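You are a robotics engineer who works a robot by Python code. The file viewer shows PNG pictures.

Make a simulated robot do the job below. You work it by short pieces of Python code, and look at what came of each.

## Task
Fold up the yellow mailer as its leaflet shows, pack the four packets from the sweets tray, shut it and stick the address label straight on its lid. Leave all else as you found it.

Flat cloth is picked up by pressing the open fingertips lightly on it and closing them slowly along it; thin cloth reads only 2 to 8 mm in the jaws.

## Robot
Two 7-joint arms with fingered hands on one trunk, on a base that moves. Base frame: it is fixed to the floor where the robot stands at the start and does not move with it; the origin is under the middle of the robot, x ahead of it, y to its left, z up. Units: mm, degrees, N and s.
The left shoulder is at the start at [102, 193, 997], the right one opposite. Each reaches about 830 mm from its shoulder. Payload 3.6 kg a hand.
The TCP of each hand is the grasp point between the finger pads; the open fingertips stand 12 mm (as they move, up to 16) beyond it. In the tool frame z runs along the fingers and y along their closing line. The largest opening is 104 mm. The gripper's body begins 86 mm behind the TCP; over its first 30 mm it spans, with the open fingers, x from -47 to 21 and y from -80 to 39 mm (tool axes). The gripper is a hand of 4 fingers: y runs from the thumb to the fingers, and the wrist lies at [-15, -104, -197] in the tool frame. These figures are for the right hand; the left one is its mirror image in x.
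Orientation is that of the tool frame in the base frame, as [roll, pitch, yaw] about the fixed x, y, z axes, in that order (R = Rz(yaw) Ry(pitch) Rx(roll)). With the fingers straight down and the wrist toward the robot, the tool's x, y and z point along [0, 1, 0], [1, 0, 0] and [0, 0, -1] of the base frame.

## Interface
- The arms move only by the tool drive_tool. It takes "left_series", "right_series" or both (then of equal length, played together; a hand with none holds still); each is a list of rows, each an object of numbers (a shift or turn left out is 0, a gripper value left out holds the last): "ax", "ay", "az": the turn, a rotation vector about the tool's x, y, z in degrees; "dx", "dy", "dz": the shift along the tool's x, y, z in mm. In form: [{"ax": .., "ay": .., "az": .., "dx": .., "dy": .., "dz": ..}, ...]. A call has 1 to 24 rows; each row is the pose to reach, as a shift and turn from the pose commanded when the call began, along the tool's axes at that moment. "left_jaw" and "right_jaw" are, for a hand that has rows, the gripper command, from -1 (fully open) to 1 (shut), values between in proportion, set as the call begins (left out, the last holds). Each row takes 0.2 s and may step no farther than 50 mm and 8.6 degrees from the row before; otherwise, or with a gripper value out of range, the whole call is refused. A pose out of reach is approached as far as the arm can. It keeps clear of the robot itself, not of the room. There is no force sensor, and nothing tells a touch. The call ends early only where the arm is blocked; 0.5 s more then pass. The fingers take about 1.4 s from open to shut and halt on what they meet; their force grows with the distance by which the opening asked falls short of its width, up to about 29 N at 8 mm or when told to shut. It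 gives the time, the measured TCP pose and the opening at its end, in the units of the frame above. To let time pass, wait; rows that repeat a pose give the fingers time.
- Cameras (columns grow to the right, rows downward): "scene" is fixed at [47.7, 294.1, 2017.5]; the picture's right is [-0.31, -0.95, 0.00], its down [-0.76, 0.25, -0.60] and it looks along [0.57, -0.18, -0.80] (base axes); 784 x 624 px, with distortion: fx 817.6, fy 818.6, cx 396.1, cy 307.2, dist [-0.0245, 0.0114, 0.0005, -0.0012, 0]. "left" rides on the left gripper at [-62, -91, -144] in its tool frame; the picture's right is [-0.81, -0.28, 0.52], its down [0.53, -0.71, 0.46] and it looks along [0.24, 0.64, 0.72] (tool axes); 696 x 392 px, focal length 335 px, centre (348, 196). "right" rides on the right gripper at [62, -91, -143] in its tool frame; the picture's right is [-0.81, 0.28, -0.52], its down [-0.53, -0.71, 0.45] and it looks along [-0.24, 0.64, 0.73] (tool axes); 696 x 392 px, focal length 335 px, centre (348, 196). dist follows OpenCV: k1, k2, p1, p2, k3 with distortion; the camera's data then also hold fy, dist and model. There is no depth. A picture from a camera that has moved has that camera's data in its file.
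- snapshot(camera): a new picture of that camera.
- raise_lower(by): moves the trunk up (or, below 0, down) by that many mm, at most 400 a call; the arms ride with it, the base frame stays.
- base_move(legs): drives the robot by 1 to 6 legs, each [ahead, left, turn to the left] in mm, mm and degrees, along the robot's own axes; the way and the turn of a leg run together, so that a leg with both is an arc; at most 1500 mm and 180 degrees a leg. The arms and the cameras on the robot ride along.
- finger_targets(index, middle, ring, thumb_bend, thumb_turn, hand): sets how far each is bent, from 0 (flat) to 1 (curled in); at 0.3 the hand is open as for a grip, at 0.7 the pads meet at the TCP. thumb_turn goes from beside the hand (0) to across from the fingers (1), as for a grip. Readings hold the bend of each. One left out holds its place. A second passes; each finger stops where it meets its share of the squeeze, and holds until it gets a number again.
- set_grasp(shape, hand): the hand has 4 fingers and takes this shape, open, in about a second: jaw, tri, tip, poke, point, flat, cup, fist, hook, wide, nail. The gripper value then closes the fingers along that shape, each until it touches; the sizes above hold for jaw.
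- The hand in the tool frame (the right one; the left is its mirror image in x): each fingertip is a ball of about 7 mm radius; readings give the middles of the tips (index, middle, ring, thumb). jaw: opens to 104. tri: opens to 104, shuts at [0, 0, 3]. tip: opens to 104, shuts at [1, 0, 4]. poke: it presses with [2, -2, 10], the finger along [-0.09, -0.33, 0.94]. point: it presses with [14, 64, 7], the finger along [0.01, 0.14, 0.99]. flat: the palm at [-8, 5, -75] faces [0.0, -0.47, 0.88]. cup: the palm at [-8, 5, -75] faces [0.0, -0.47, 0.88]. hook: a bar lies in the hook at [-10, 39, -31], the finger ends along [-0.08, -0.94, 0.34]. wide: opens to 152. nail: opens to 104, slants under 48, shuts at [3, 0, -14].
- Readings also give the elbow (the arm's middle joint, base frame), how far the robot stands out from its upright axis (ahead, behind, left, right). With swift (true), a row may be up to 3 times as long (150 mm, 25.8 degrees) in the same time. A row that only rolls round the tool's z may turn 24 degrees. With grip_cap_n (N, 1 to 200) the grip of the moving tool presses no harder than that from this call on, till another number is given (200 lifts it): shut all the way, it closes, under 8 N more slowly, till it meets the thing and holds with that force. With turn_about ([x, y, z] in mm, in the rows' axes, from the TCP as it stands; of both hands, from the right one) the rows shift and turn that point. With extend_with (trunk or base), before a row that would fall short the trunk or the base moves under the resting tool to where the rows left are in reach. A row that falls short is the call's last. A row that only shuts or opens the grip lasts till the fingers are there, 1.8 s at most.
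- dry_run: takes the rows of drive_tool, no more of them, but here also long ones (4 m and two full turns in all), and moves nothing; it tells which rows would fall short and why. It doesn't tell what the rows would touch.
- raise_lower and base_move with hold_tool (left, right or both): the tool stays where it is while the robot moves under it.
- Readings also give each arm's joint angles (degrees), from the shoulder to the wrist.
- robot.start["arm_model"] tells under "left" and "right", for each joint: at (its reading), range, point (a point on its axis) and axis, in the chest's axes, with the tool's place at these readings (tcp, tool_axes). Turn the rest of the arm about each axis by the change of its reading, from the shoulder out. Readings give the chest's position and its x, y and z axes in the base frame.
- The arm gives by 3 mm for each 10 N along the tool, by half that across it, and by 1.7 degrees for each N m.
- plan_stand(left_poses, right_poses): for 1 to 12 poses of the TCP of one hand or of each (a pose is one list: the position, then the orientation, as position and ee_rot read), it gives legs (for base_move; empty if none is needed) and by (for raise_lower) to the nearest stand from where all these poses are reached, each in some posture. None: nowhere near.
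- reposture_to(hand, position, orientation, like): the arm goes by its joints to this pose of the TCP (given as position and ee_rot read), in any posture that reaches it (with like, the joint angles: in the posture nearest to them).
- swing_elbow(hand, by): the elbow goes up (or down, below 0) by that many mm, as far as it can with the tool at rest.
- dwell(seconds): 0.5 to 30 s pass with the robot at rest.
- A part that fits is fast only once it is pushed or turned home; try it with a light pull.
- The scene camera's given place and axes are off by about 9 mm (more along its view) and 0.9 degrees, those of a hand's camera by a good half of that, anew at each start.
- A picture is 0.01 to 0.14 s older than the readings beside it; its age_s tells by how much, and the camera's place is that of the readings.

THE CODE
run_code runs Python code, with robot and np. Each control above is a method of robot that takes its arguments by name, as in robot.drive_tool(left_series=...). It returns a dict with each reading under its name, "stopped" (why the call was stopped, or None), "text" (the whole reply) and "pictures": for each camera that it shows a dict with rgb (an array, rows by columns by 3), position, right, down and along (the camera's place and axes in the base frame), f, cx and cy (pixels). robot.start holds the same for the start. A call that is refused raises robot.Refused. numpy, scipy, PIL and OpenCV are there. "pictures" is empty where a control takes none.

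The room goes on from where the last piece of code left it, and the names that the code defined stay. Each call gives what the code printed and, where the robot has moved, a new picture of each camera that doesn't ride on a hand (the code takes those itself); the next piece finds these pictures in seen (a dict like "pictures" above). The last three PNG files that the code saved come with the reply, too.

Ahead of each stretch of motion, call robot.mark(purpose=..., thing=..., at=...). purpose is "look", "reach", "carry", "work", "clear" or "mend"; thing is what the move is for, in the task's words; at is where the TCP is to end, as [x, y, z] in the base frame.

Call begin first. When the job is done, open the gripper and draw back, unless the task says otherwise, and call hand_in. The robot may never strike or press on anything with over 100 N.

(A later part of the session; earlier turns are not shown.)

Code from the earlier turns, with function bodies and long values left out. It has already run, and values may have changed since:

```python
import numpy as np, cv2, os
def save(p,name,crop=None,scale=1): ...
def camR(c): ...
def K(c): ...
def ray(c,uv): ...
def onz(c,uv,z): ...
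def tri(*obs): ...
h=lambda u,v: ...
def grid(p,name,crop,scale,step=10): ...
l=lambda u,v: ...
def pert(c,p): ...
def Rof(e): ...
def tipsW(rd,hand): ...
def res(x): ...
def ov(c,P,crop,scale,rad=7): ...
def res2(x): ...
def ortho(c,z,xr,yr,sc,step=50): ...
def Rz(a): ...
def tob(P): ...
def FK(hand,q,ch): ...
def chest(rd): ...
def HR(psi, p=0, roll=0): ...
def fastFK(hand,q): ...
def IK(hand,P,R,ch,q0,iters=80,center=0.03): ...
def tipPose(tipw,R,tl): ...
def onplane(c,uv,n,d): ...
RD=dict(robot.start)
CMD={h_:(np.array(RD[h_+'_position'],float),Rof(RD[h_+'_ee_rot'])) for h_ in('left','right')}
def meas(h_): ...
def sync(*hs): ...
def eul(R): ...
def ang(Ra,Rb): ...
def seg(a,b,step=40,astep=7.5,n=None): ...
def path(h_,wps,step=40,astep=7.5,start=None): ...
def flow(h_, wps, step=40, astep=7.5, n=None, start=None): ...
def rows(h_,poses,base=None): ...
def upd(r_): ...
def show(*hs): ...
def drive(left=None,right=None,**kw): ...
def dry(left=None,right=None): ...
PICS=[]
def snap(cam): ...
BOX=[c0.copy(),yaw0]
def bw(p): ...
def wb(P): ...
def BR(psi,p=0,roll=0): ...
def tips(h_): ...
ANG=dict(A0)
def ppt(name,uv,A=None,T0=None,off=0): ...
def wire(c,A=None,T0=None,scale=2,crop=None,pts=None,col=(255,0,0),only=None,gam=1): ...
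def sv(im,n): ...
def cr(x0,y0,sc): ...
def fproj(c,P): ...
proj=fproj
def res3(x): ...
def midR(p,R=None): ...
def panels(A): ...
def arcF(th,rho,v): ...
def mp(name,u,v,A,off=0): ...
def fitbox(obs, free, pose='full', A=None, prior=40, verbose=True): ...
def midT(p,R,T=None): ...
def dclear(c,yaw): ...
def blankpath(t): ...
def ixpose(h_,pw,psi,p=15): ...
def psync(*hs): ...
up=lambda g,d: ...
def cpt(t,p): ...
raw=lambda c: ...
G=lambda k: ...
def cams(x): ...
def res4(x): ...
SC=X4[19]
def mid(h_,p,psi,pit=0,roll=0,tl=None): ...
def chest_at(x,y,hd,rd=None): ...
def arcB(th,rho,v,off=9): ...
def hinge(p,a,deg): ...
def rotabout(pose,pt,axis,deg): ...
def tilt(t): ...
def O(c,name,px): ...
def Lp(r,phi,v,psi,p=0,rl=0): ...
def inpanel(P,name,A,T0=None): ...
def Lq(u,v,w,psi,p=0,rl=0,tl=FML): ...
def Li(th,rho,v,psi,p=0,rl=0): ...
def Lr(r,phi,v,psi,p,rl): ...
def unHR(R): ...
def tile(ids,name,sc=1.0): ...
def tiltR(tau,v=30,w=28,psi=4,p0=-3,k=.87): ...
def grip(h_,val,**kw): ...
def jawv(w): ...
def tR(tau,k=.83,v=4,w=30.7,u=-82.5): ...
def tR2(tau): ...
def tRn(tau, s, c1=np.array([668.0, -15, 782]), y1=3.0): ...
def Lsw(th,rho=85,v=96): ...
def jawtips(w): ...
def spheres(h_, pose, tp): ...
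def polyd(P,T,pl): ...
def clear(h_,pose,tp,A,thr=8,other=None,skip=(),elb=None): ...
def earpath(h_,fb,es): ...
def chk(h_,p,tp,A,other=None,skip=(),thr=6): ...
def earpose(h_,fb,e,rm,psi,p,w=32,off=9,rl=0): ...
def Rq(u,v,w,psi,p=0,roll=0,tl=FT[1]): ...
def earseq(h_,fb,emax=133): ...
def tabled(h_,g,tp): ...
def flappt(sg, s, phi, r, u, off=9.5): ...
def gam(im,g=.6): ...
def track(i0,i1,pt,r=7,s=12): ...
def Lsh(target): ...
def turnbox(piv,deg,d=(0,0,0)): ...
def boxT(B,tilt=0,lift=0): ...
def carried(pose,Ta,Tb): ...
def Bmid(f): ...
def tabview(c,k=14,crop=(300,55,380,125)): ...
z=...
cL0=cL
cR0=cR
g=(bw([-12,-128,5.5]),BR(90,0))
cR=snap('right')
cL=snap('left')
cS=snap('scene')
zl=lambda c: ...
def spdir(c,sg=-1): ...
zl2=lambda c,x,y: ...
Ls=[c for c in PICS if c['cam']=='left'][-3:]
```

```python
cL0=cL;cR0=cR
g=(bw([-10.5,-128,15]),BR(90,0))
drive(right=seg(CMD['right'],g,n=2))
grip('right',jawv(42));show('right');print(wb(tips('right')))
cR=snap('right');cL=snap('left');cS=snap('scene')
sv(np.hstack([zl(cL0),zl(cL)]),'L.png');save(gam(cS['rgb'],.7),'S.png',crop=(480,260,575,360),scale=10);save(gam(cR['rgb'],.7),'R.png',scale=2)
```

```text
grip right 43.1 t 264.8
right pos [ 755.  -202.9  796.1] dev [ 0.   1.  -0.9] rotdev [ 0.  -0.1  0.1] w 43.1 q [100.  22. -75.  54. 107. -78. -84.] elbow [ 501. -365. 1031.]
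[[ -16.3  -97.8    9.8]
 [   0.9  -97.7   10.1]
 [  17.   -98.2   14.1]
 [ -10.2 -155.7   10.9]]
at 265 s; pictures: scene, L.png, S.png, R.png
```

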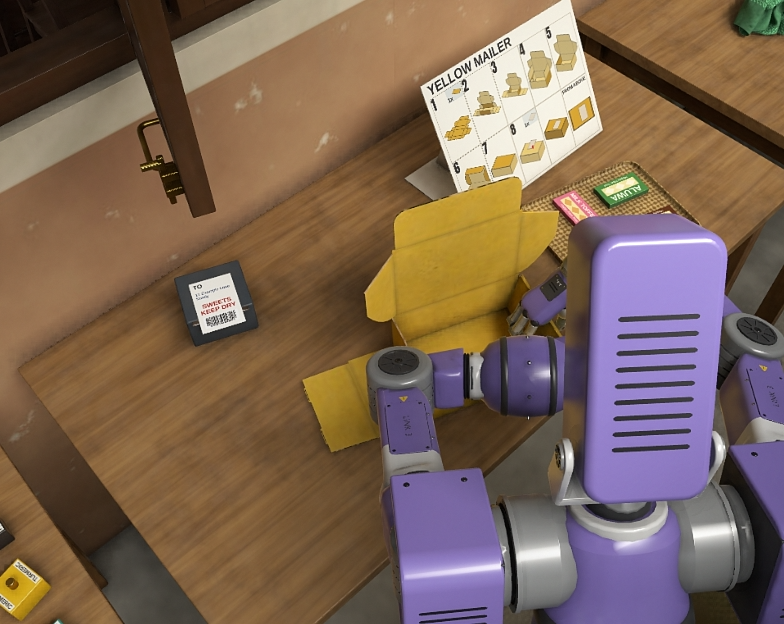

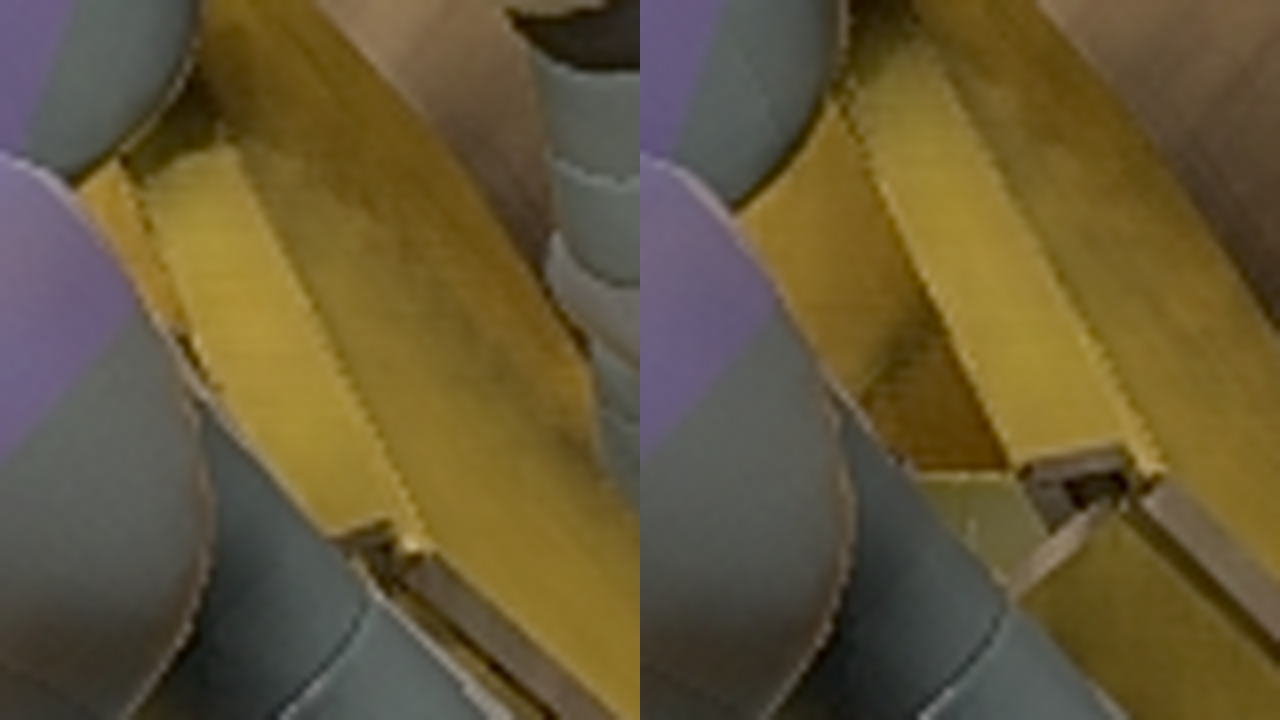

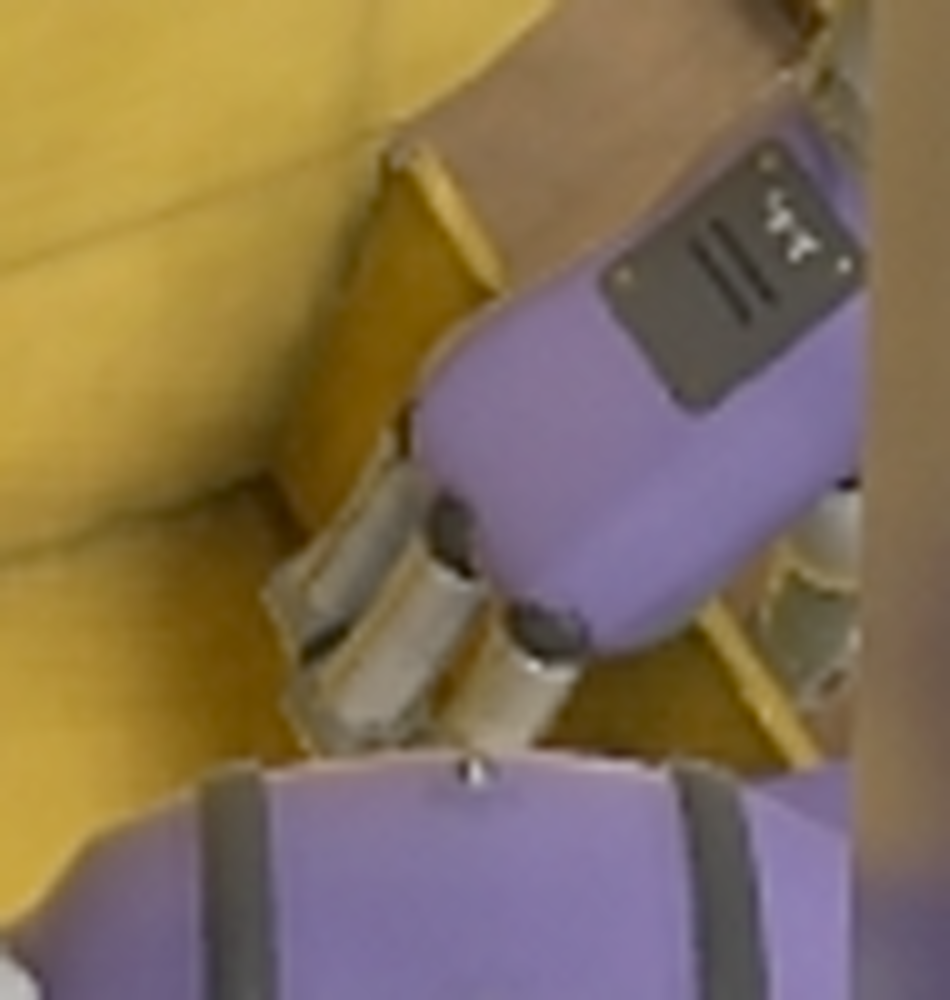

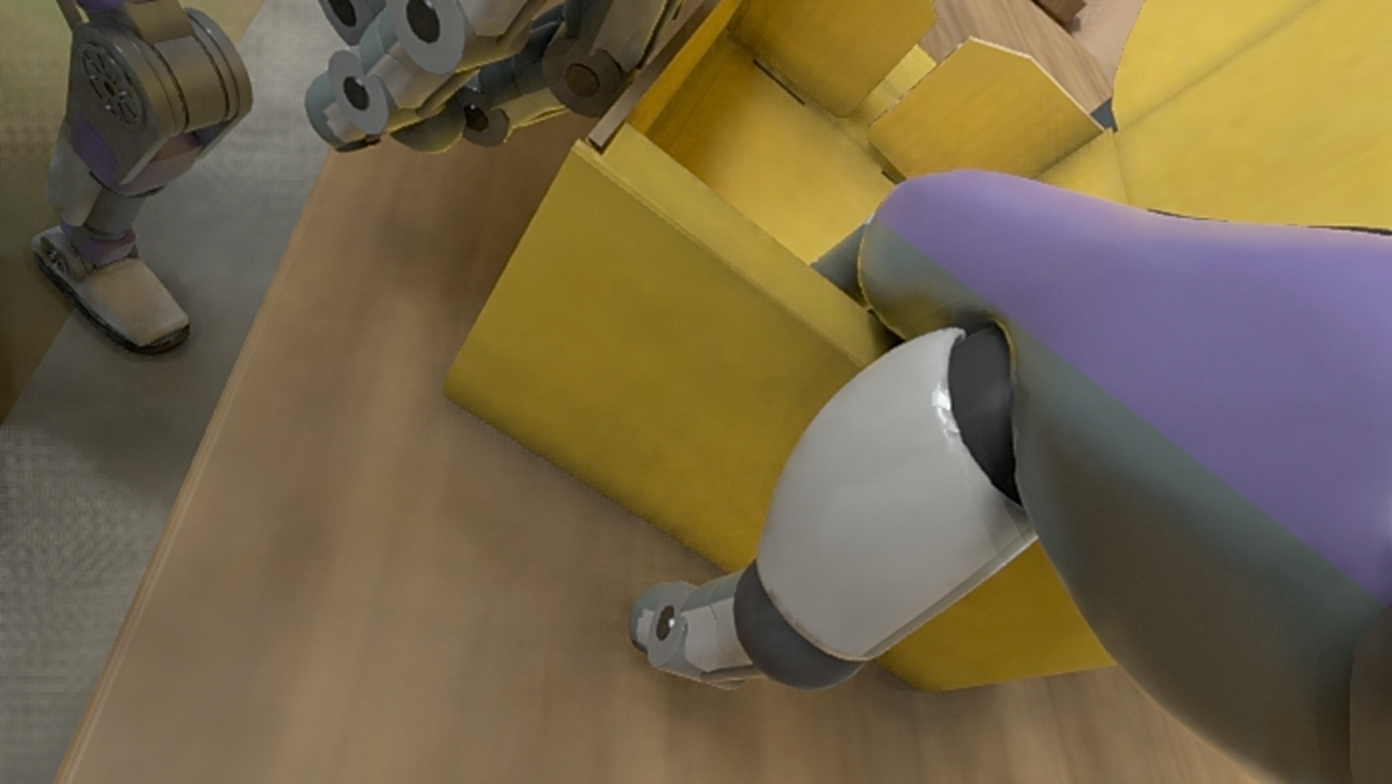

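```python
save(gam(cR['rgb'],.7),'R.png',crop=(350,0,590,120),scale=6);save(gam(cS['rgb'],.7),'S.png',crop=(290,165,575,460),scale=4)
save(gam(cL['rgb'],.7),'L.png',crop=(200,0,400,200),scale=6)
```

```text
at 265 s; pictures: R.png, S.png, L.png
```

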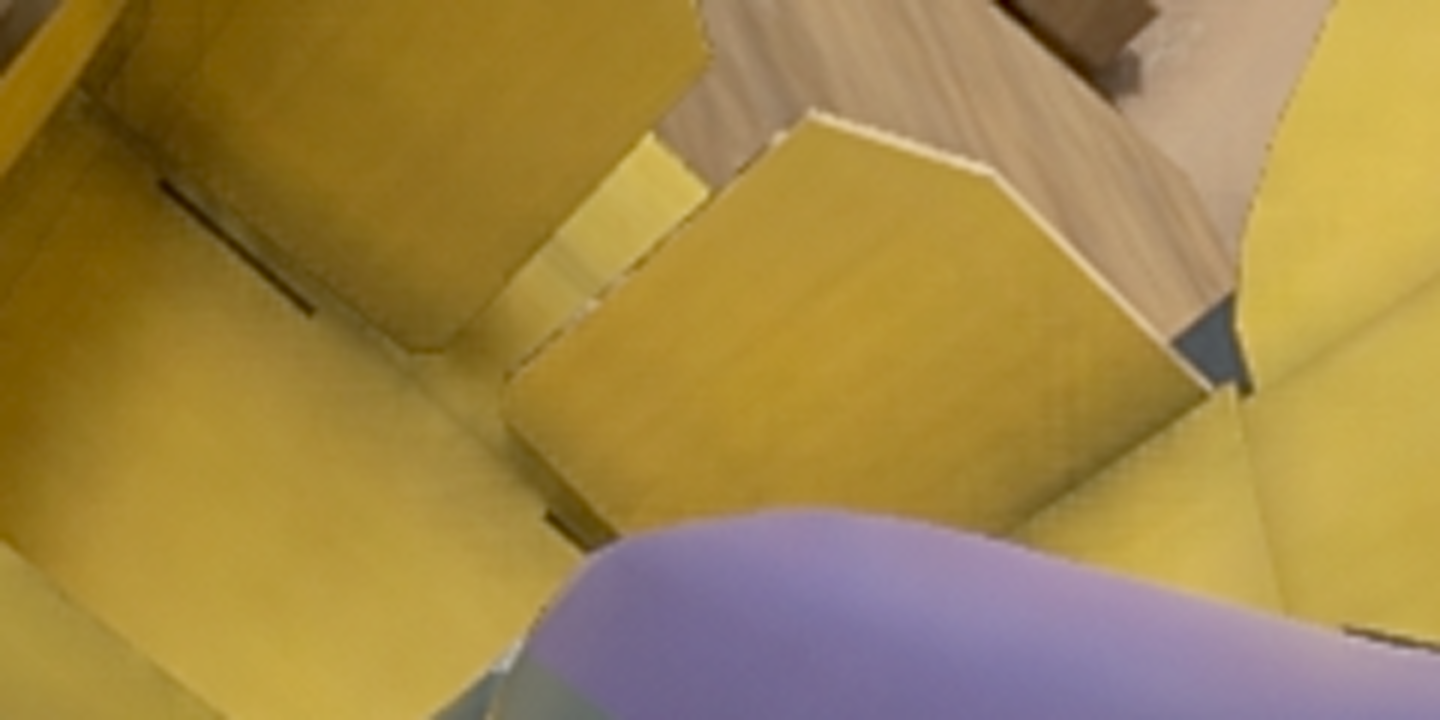

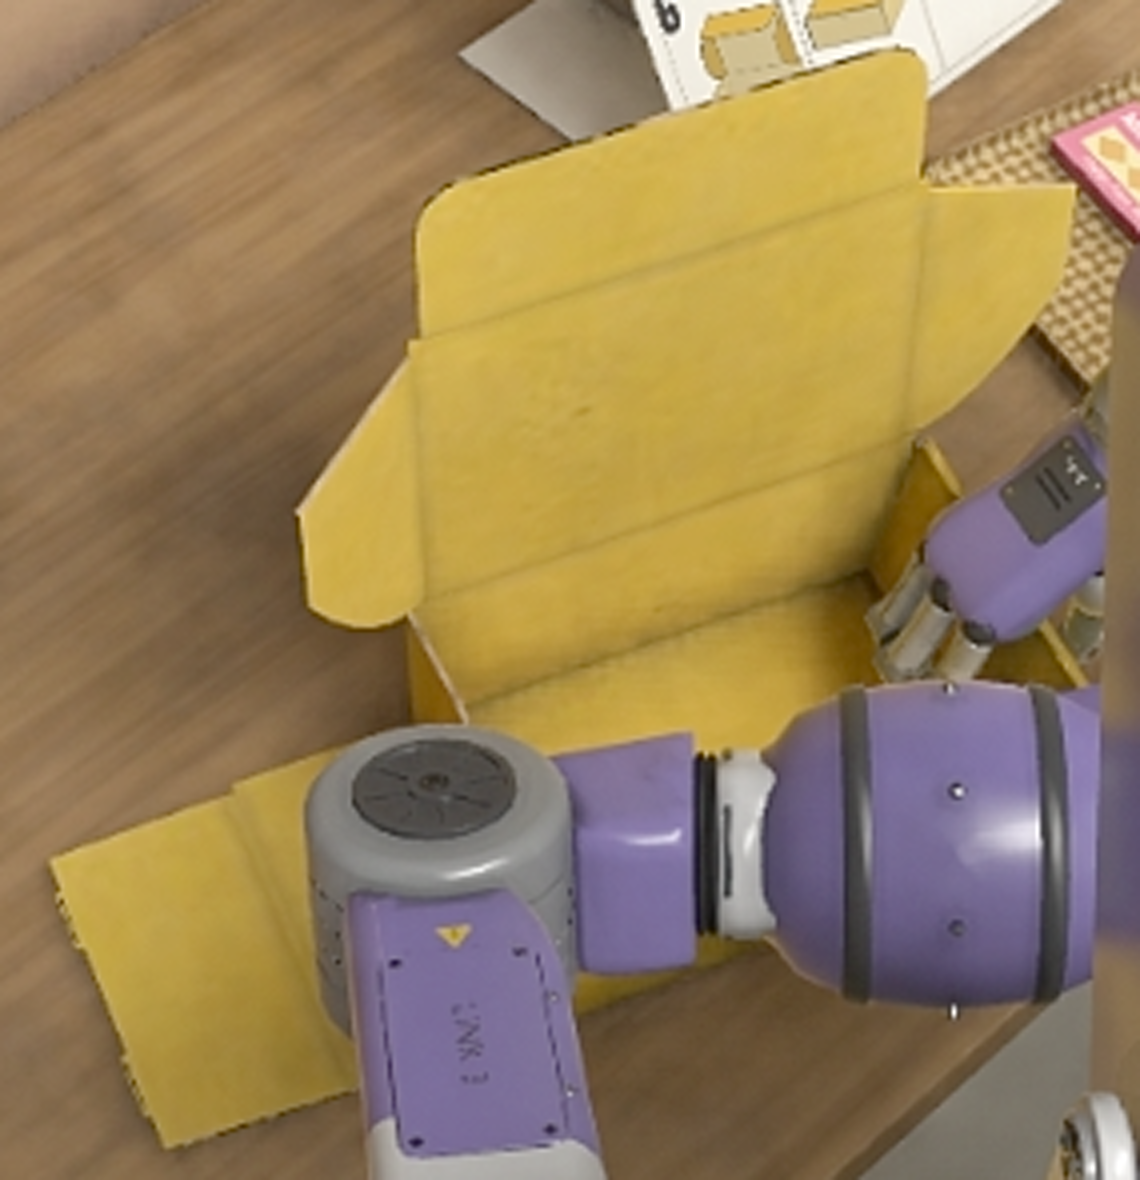

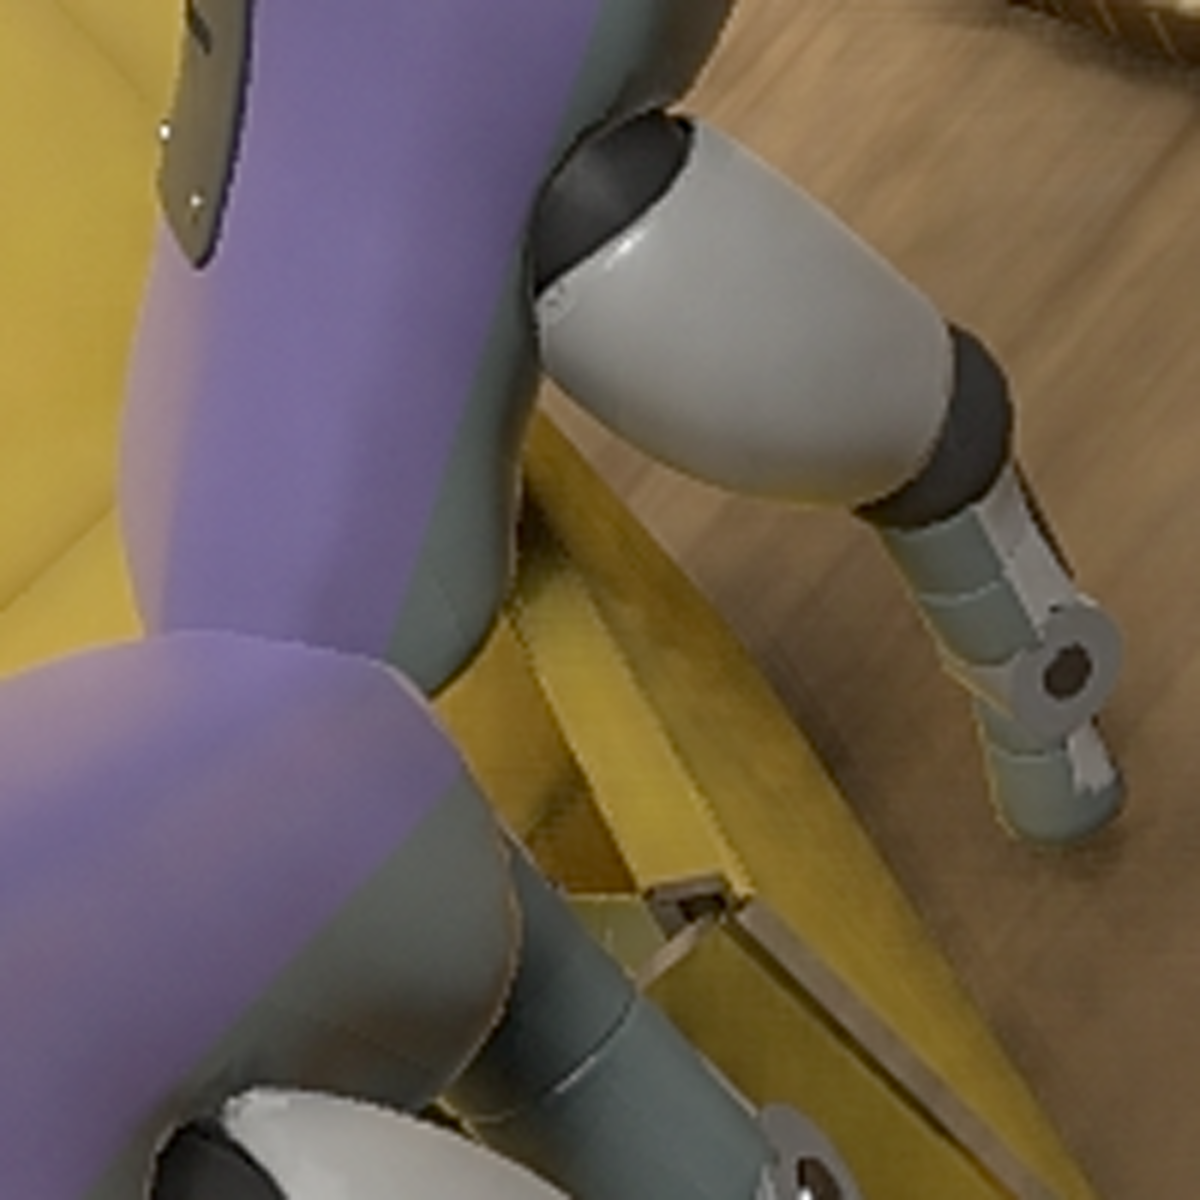

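```python
s8=cr(290,165,4);r8=cr(350,0,6);l8=cr(200,0,6)
obs=[(cS,'fL',(-77,293.5),s8(167,1148)),(cS,'fL',(77,293.5),s8(50,862)),(cS,'sL',(81,206.5),s8(231,787)),
 (cS,'lid',(315.5,114.5),s8(409,341)),(cS,'wL',(283.5,186),s8(298,513)),(cS,'wR',(283.5,-186),s8(1076,186)),(cS,'B',(162.5,122),s8(411,612)),
 (cR,'base',(-81.3,-124),h(446,390)),(cR,'base',(81.3,-124),h(925,688)),(cR,'sR',(-81,-206.5),h(580,143)),(cR,'F',(-162,-122),h(595,143)),
 (cR,'base',(-58.7,118.2),r8(162,183)),(cR,'base',(-25.7,118.2),r8(313,314)),(cR,'base',(25.7,118.2),r8(547,515)),(cR,'B',(162.5,122),r8(1232,385)),(cR,'eBL',(143.5,196.5),r8(812,113)),(cR,'eFL',(-143.5,196.5),r8(711,55))]
A=dict(ANG);A['F']=91
a,T0,yw=fitbox(obs,['F','B','sR','lid','eBL','eFL','wL'],'flat',A)
Tp=panels(a)['eBL'][0];Tw=np.eye(4);Tw[:3,:3]=T0[1];Tw[:3,3]=T0[0];M=Tw@Tp
for n,px in dict(root=(1212,392),shoulder=(992,172),endtop=(812,113),endbot=(503,400),bot2=(510,425),bot3=(620,537)).items():
    v=ray(cR,r8(*px));o=cR['position'];nrm=M[:3,2];P=o+v*((M[:3,3]-o)@nrm)/(v@nrm);q=np.linalg.inv(M)@np.r_[P,1]
    print(n,'h',round(q[0]-82.2,1),'len',round(q[1]-122.9,1),'box',(P-T0[0])@T0[1])
sv(wire(cR,a,T0,scale=6,crop=(350,0,590,120)),'R.png')
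```

```text
pos [757.9 -79.2 781.6] roll,pitch [0.  0.1] yaw 4.41 {'F': (92.1, 0.3), 'B': (87.0, 0.5), 'sR': (89.4, 0.4), 'lid': (-2.1, 1.0), 'eBL': (89.9, 2.3), 'eFL': (81.5, 1.8), 'wL': (31.3, 1.7)}
res [2.8 1.2 1.2 0.6 0.4 0.3 2.5 1.5 1.6 0.4 0.4 0.2 1.1 0.1 3.  1.2 1.4]
root h 77.6 len 0.2 box [ 86.1 124.4  79. ]
shoulder h 75.2 len 50.0 box [ 36.1 124.5  79.2]
endtop h 63.5 len 75.0 box [ 10.6 124.5  68.8]
endbot h 2.4 len 75.0 box [  7.5 124.5   7.7]
bot2 h 0.2 len 70.9 box [ 11.4 124.5   5.3]
bot3 h -0.5 len 42.6 box [ 39.6 124.4   3.2]
at 265 s; pictures: R.png
```

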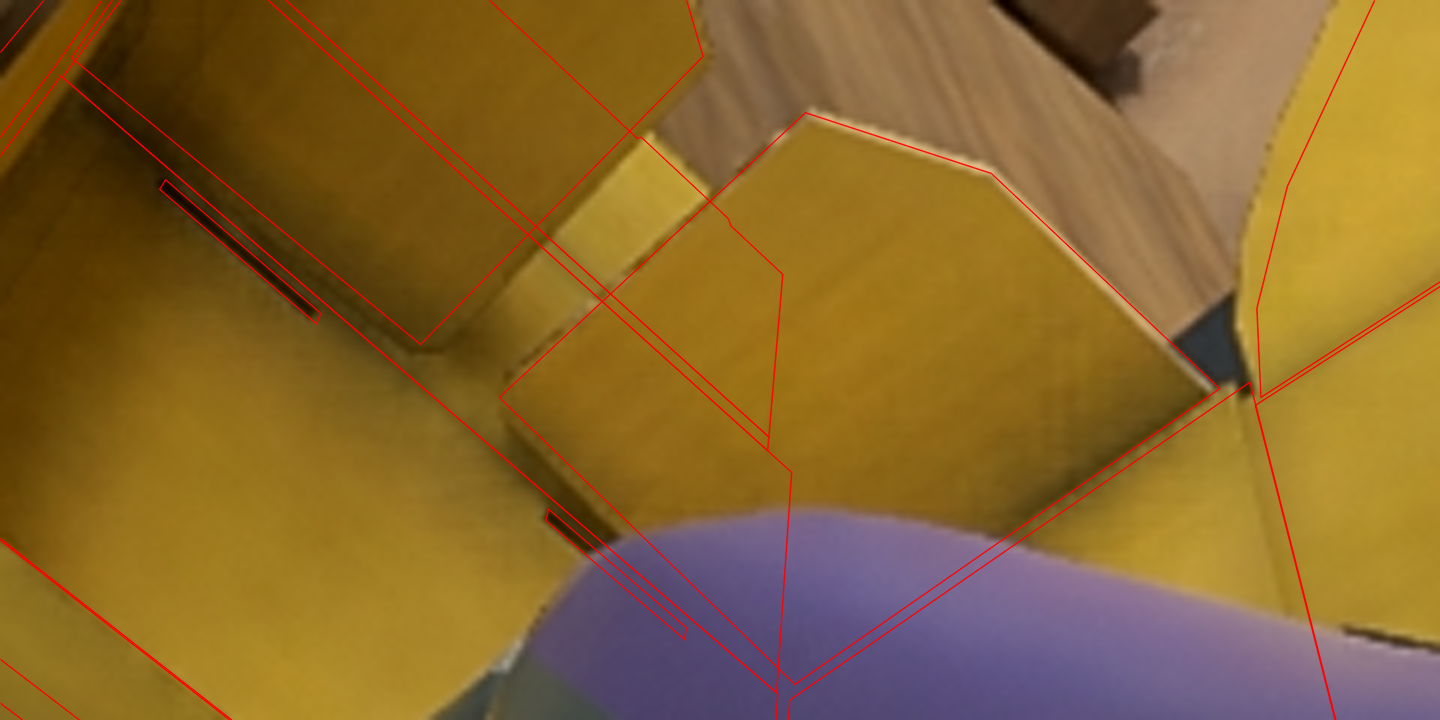

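```python
BOX[0]=np.array([757.9,-79.2,782]);BOX[1]=4.41;ANG.update(F=91,B=87,lid=-2,eBL=90,eFL=83,wL=31)
Rs=[(i,round(c['rd']['time'],1)) for i,c in enumerate(PICS) if c['cam']=='right' and c['rd']['time']>225];print(Rs)
i230=[i for i,t in Rs if 229.5<t<231][0];c=PICS[i230]
sv(cv2.resize(gam(c['rgb'],.7)[10:90,295:385],None,fx=12,fy=12,interpolation=cv2.INTER_CUBIC),'R.png')
T=(np.array([816.6,-26,782.4]),Rz(-28.1))
for p1 in(50,60,70,80,90):
    n=np.array([0,np.sin(np.radians(p1)),np.cos(np.radians(p1))]);o=np.array([0,-n[2],n[1]])*2
    a_=np.array([-78,-125.4,83.4])+o;b_=a_+n*6
    d=proj(c,T[0]+T[1]@b_)[0]-proj(c,T[0]+T[1]@a_)[0];print(p1,np.round(d*12))
i254=[i for i,t in Rs if 253.5<t<255][0];c2=PICS[i254]
sv(cv2.resize(gam(c2['rgb'],.7)[40:120,260:350],None,fx=12,fy=12,interpolation=cv2.INTER_CUBIC),'R2.png')
T=(np.array([752.7,-75.5,782]),Rz(5.71))
for p1 in(50,60,70,80,90):
    n=np.array([0,np.sin(np.radians(p1)),np.cos(np.radians(p1))]);o=np.array([0,-n[2],n[1]])*2
    a_=np.array([-78,-125.4,83.4])+o;b_=a_+n*6
    d=proj(c2,T[0]+T[1]@b_)[0]-proj(c2,T[0]+T[1]@a_)[0];print(p1,np.round(d*12))
```

```text
[(174, 227.0), (177, 228.8), (179, 230.4), (183, 234.9), (188, 239.8), (189, 242.7), (192, 243.6), (194, 245.5), (196, 248.6), (199, 253.1), (202, 254.0), (204, 256.9), (207, 258.4), (209, 260.1), (211, 261.4), (214, 264.8)]
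50 [ 135. -117.]
60 [ 133. -100.]
70 [126. -80.]
80 [116. -58.]
90 [102. -34.]
50 [ 125. -188.]
60 [ 118. -174.]
70 [ 107. -155.]
80 [  94. -132.]
90 [  77. -105.]
at 265 s; pictures: R.png, R2.png
```

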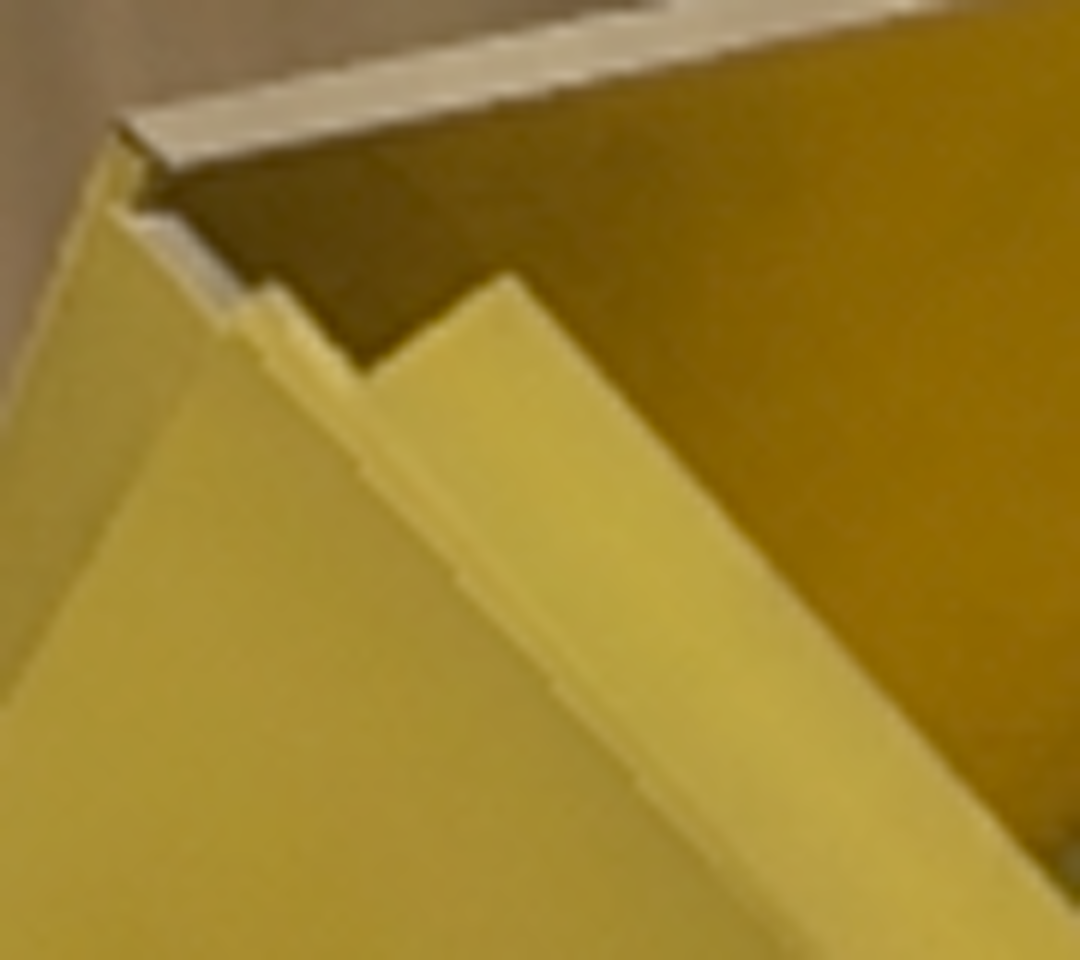

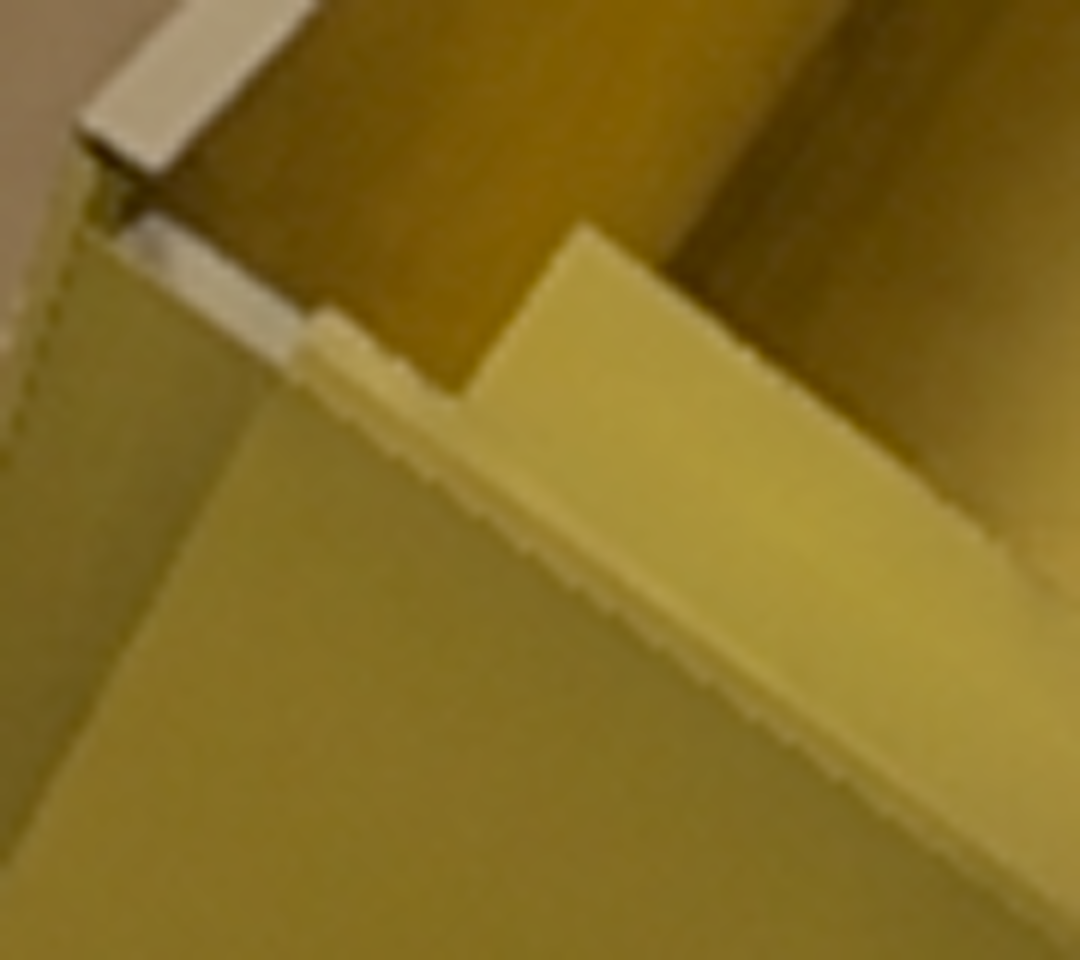

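```python
import inspect
cs=snap('scene');cl=snap('left');crr=snap('right')
save(cs,'a.png',crop=(250,130,600,480),scale=3);save(gam(cl['rgb'],.7),'b.png',scale=2);save(gam(crr['rgb'],.7),'c.png',scale=2)
show()
```

```text
left pos [ 643.2 -188.7  824.4] dev [-3.3  0.9 -0.6] rotdev [ 0.   0.1 -0.3] w 0.0 q [  98.    8.  -89.  107.   31. -105.  103.] elbow [ 614.  110. 1013.]
right pos [ 755.  -202.9  796.1] dev [ 0.   1.  -0.9] rotdev [ 0.  -0.1  0.1] w 43.1 q [100.  22. -75.  54. 107. -78. -84.] elbow [ 501. -365. 1031.]
at 266 s; pictures: a.png, b.png, c.png
```

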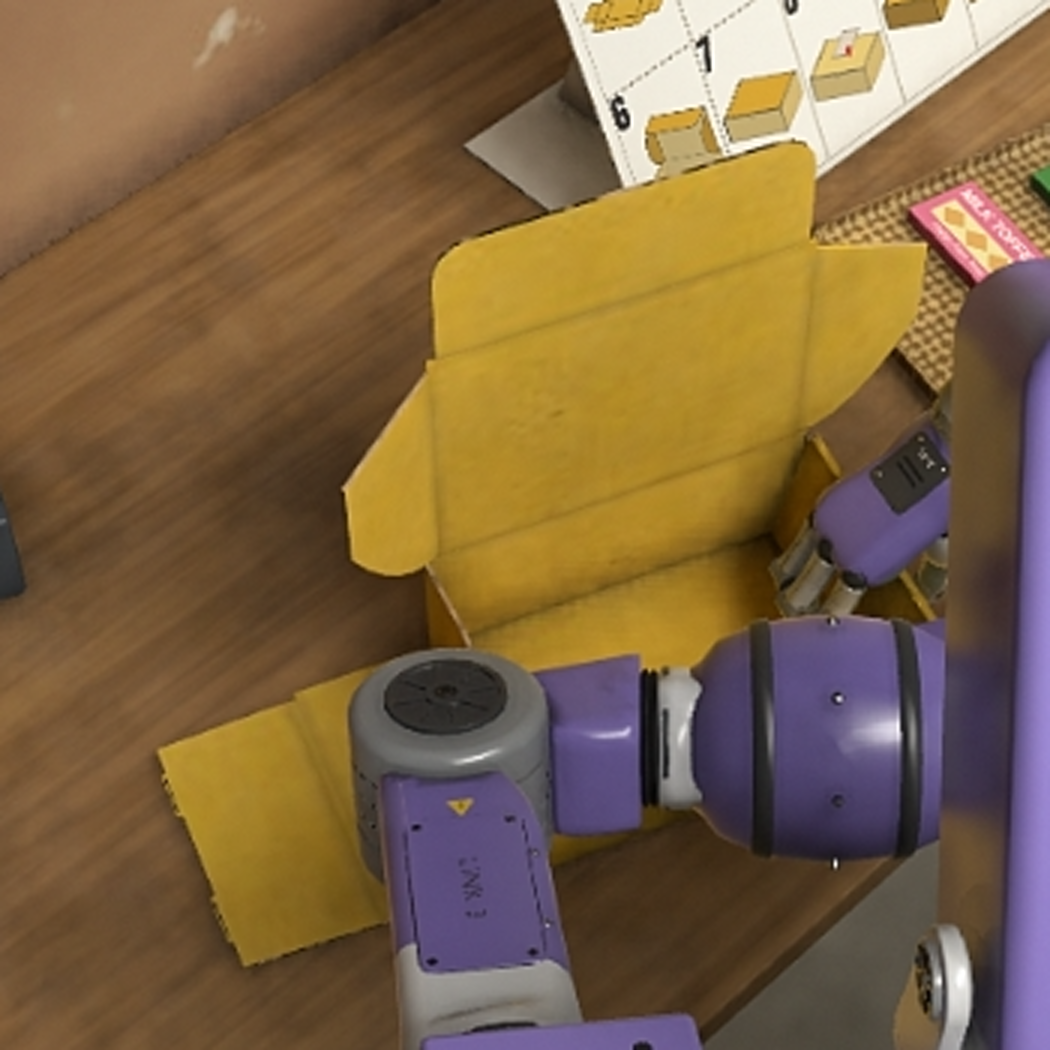

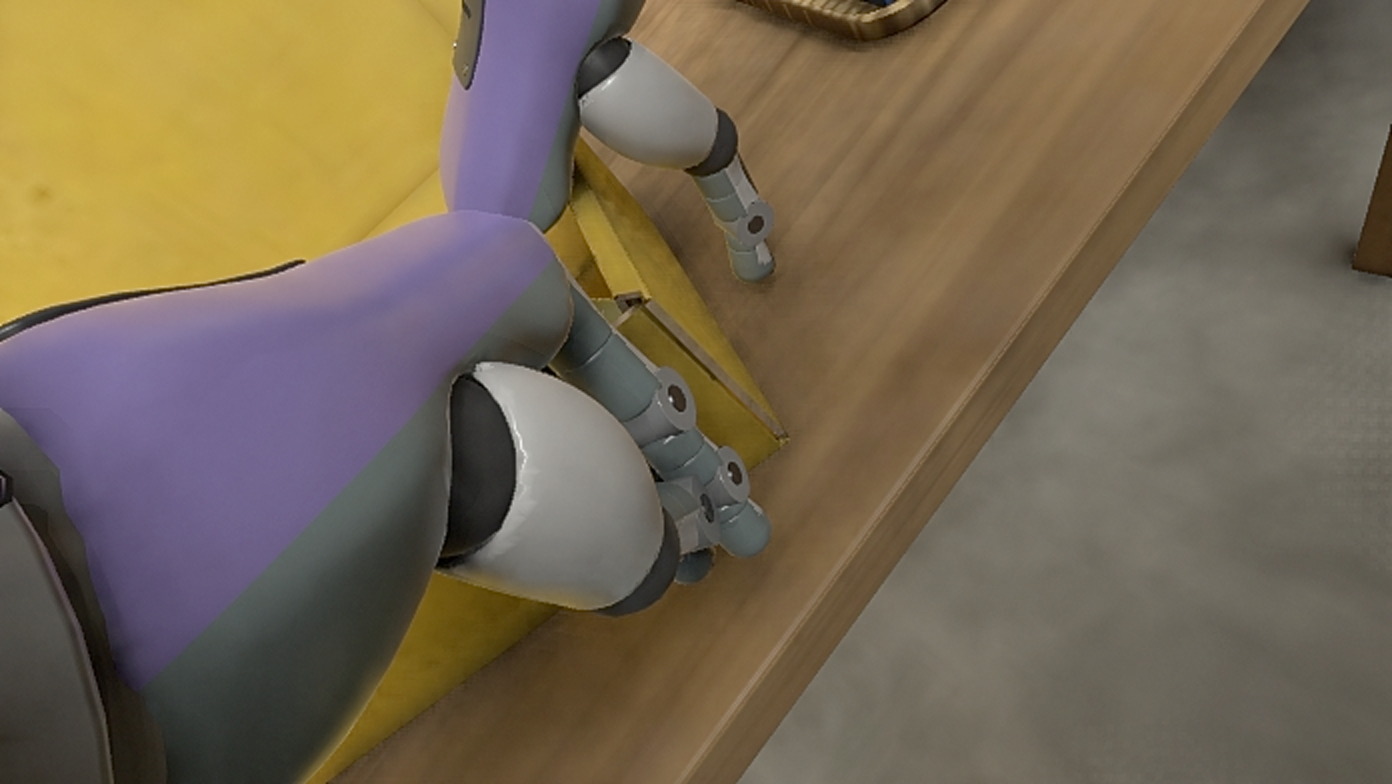

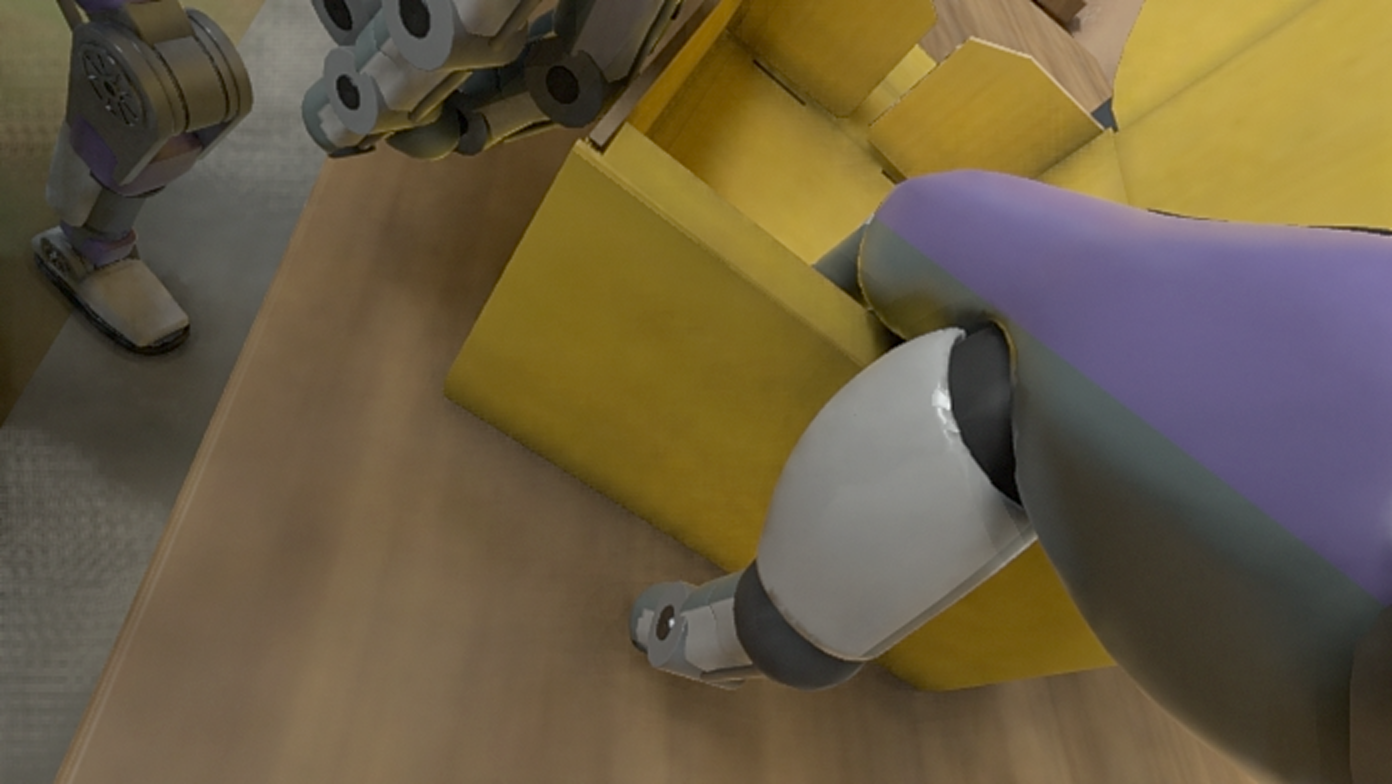

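```python
save(cv2.resize(gam(cl['rgb'],.7)[125:185,285:345],None,fx=16,fy=16,interpolation=cv2.INTER_LANCZOS4),'a.png')
save(cv2.resize(gam(crr['rgb'],.7)[10:110,350:470],None,fx=9,fy=9,interpolation=cv2.INTER_LANCZOS4),'b.png')
save(cv2.resize(gam(crr['rgb'],.7)[45:105,275:335],None,fx=16,fy=16,interpolation=cv2.INTER_LANCZOS4),'c.png')
print(SC,len(PICS))
```

```text
1.0113319690748581 220
at 266 s; pictures: a.png, b.png, c.png
```

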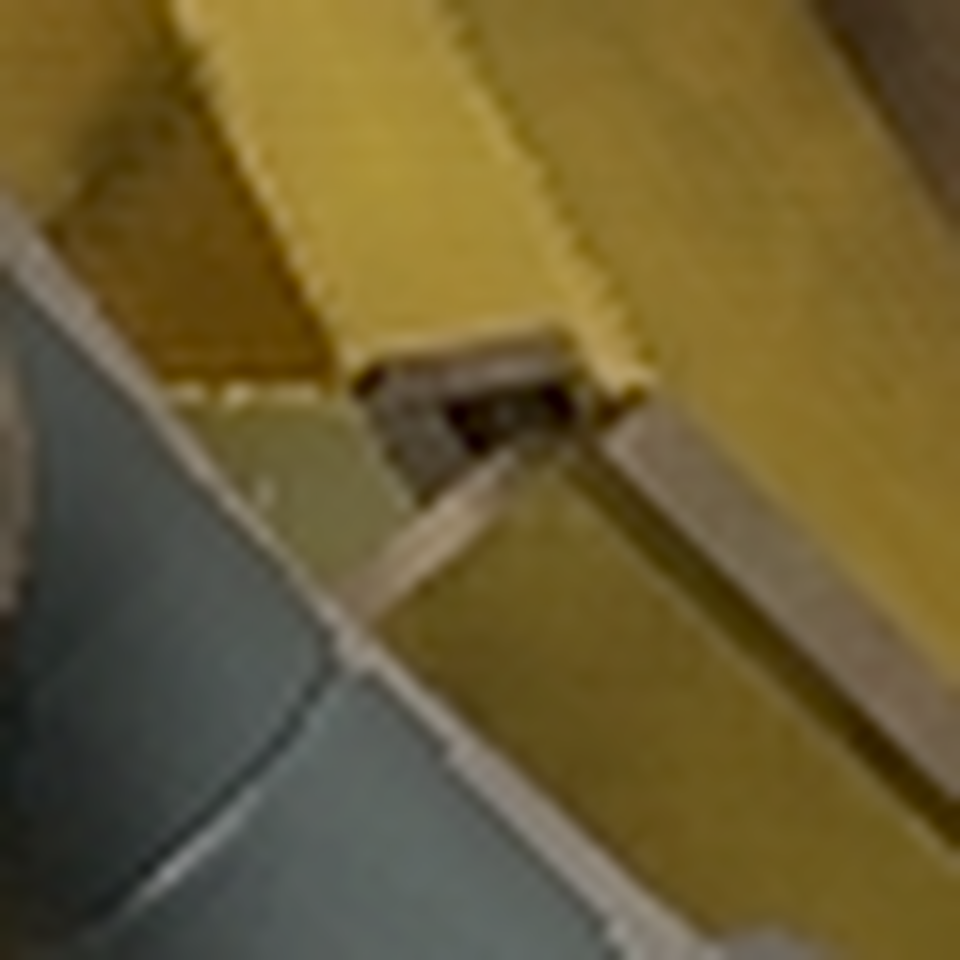

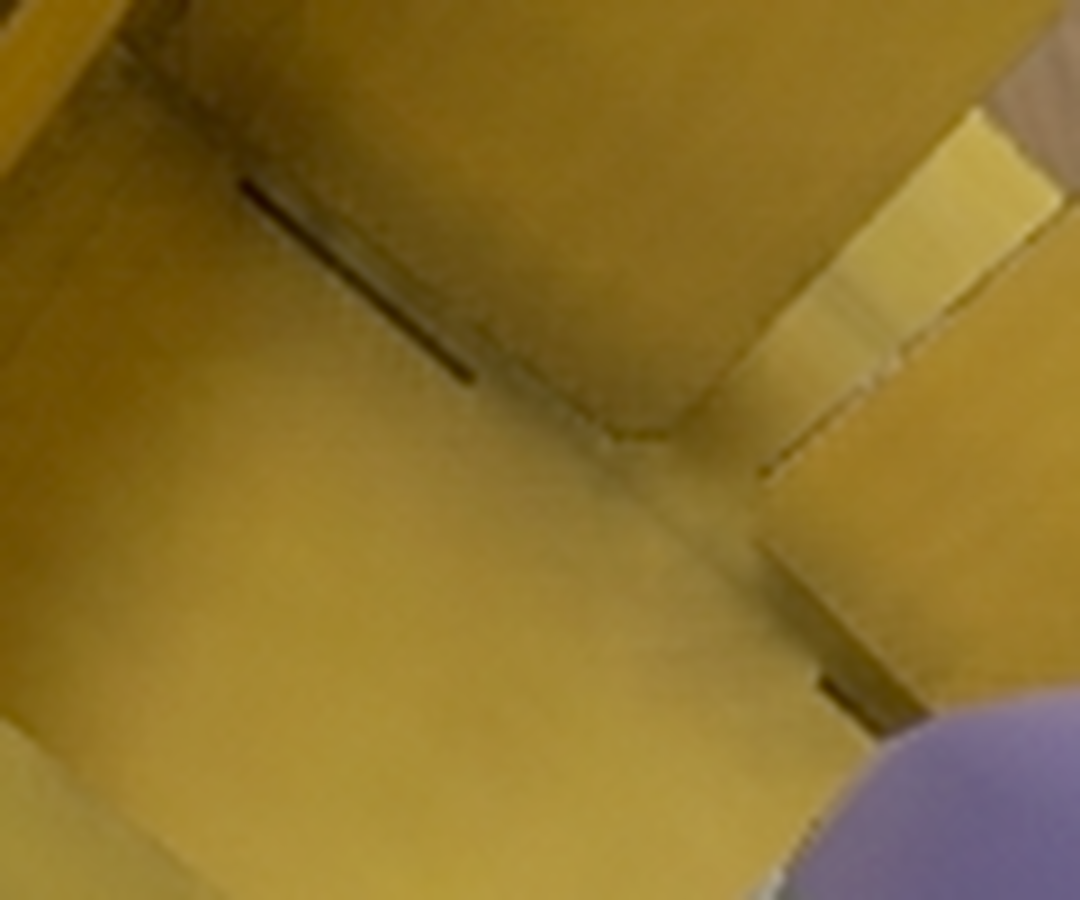

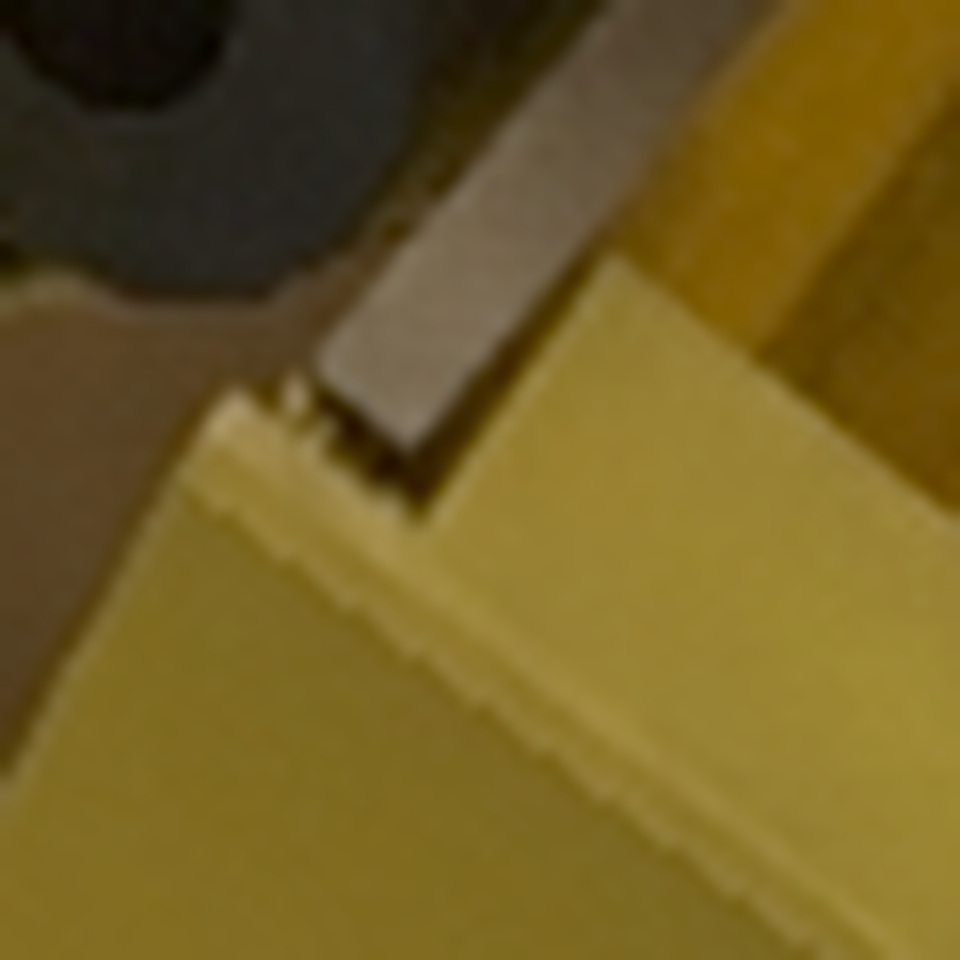

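```python
save(gam(PICS[203]['rgb'],.7),'a.png',scale=2)
save(np.hstack([tabview(PICS[i],k=8,crop=(290,45,390,135)) for i in (201,203)]),'b.png')
f=lambda c:cv2.resize(gam(c['rgb'],.7)[125:185,285:345],None,fx=8,fy=8,interpolation=cv2.INTER_LANCZOS4)
save(np.hstack([f(PICS[i]) for i in (210,212,215)]),'c.png')
```

```text
at 266 s; pictures: a.png, b.png, c.png
```

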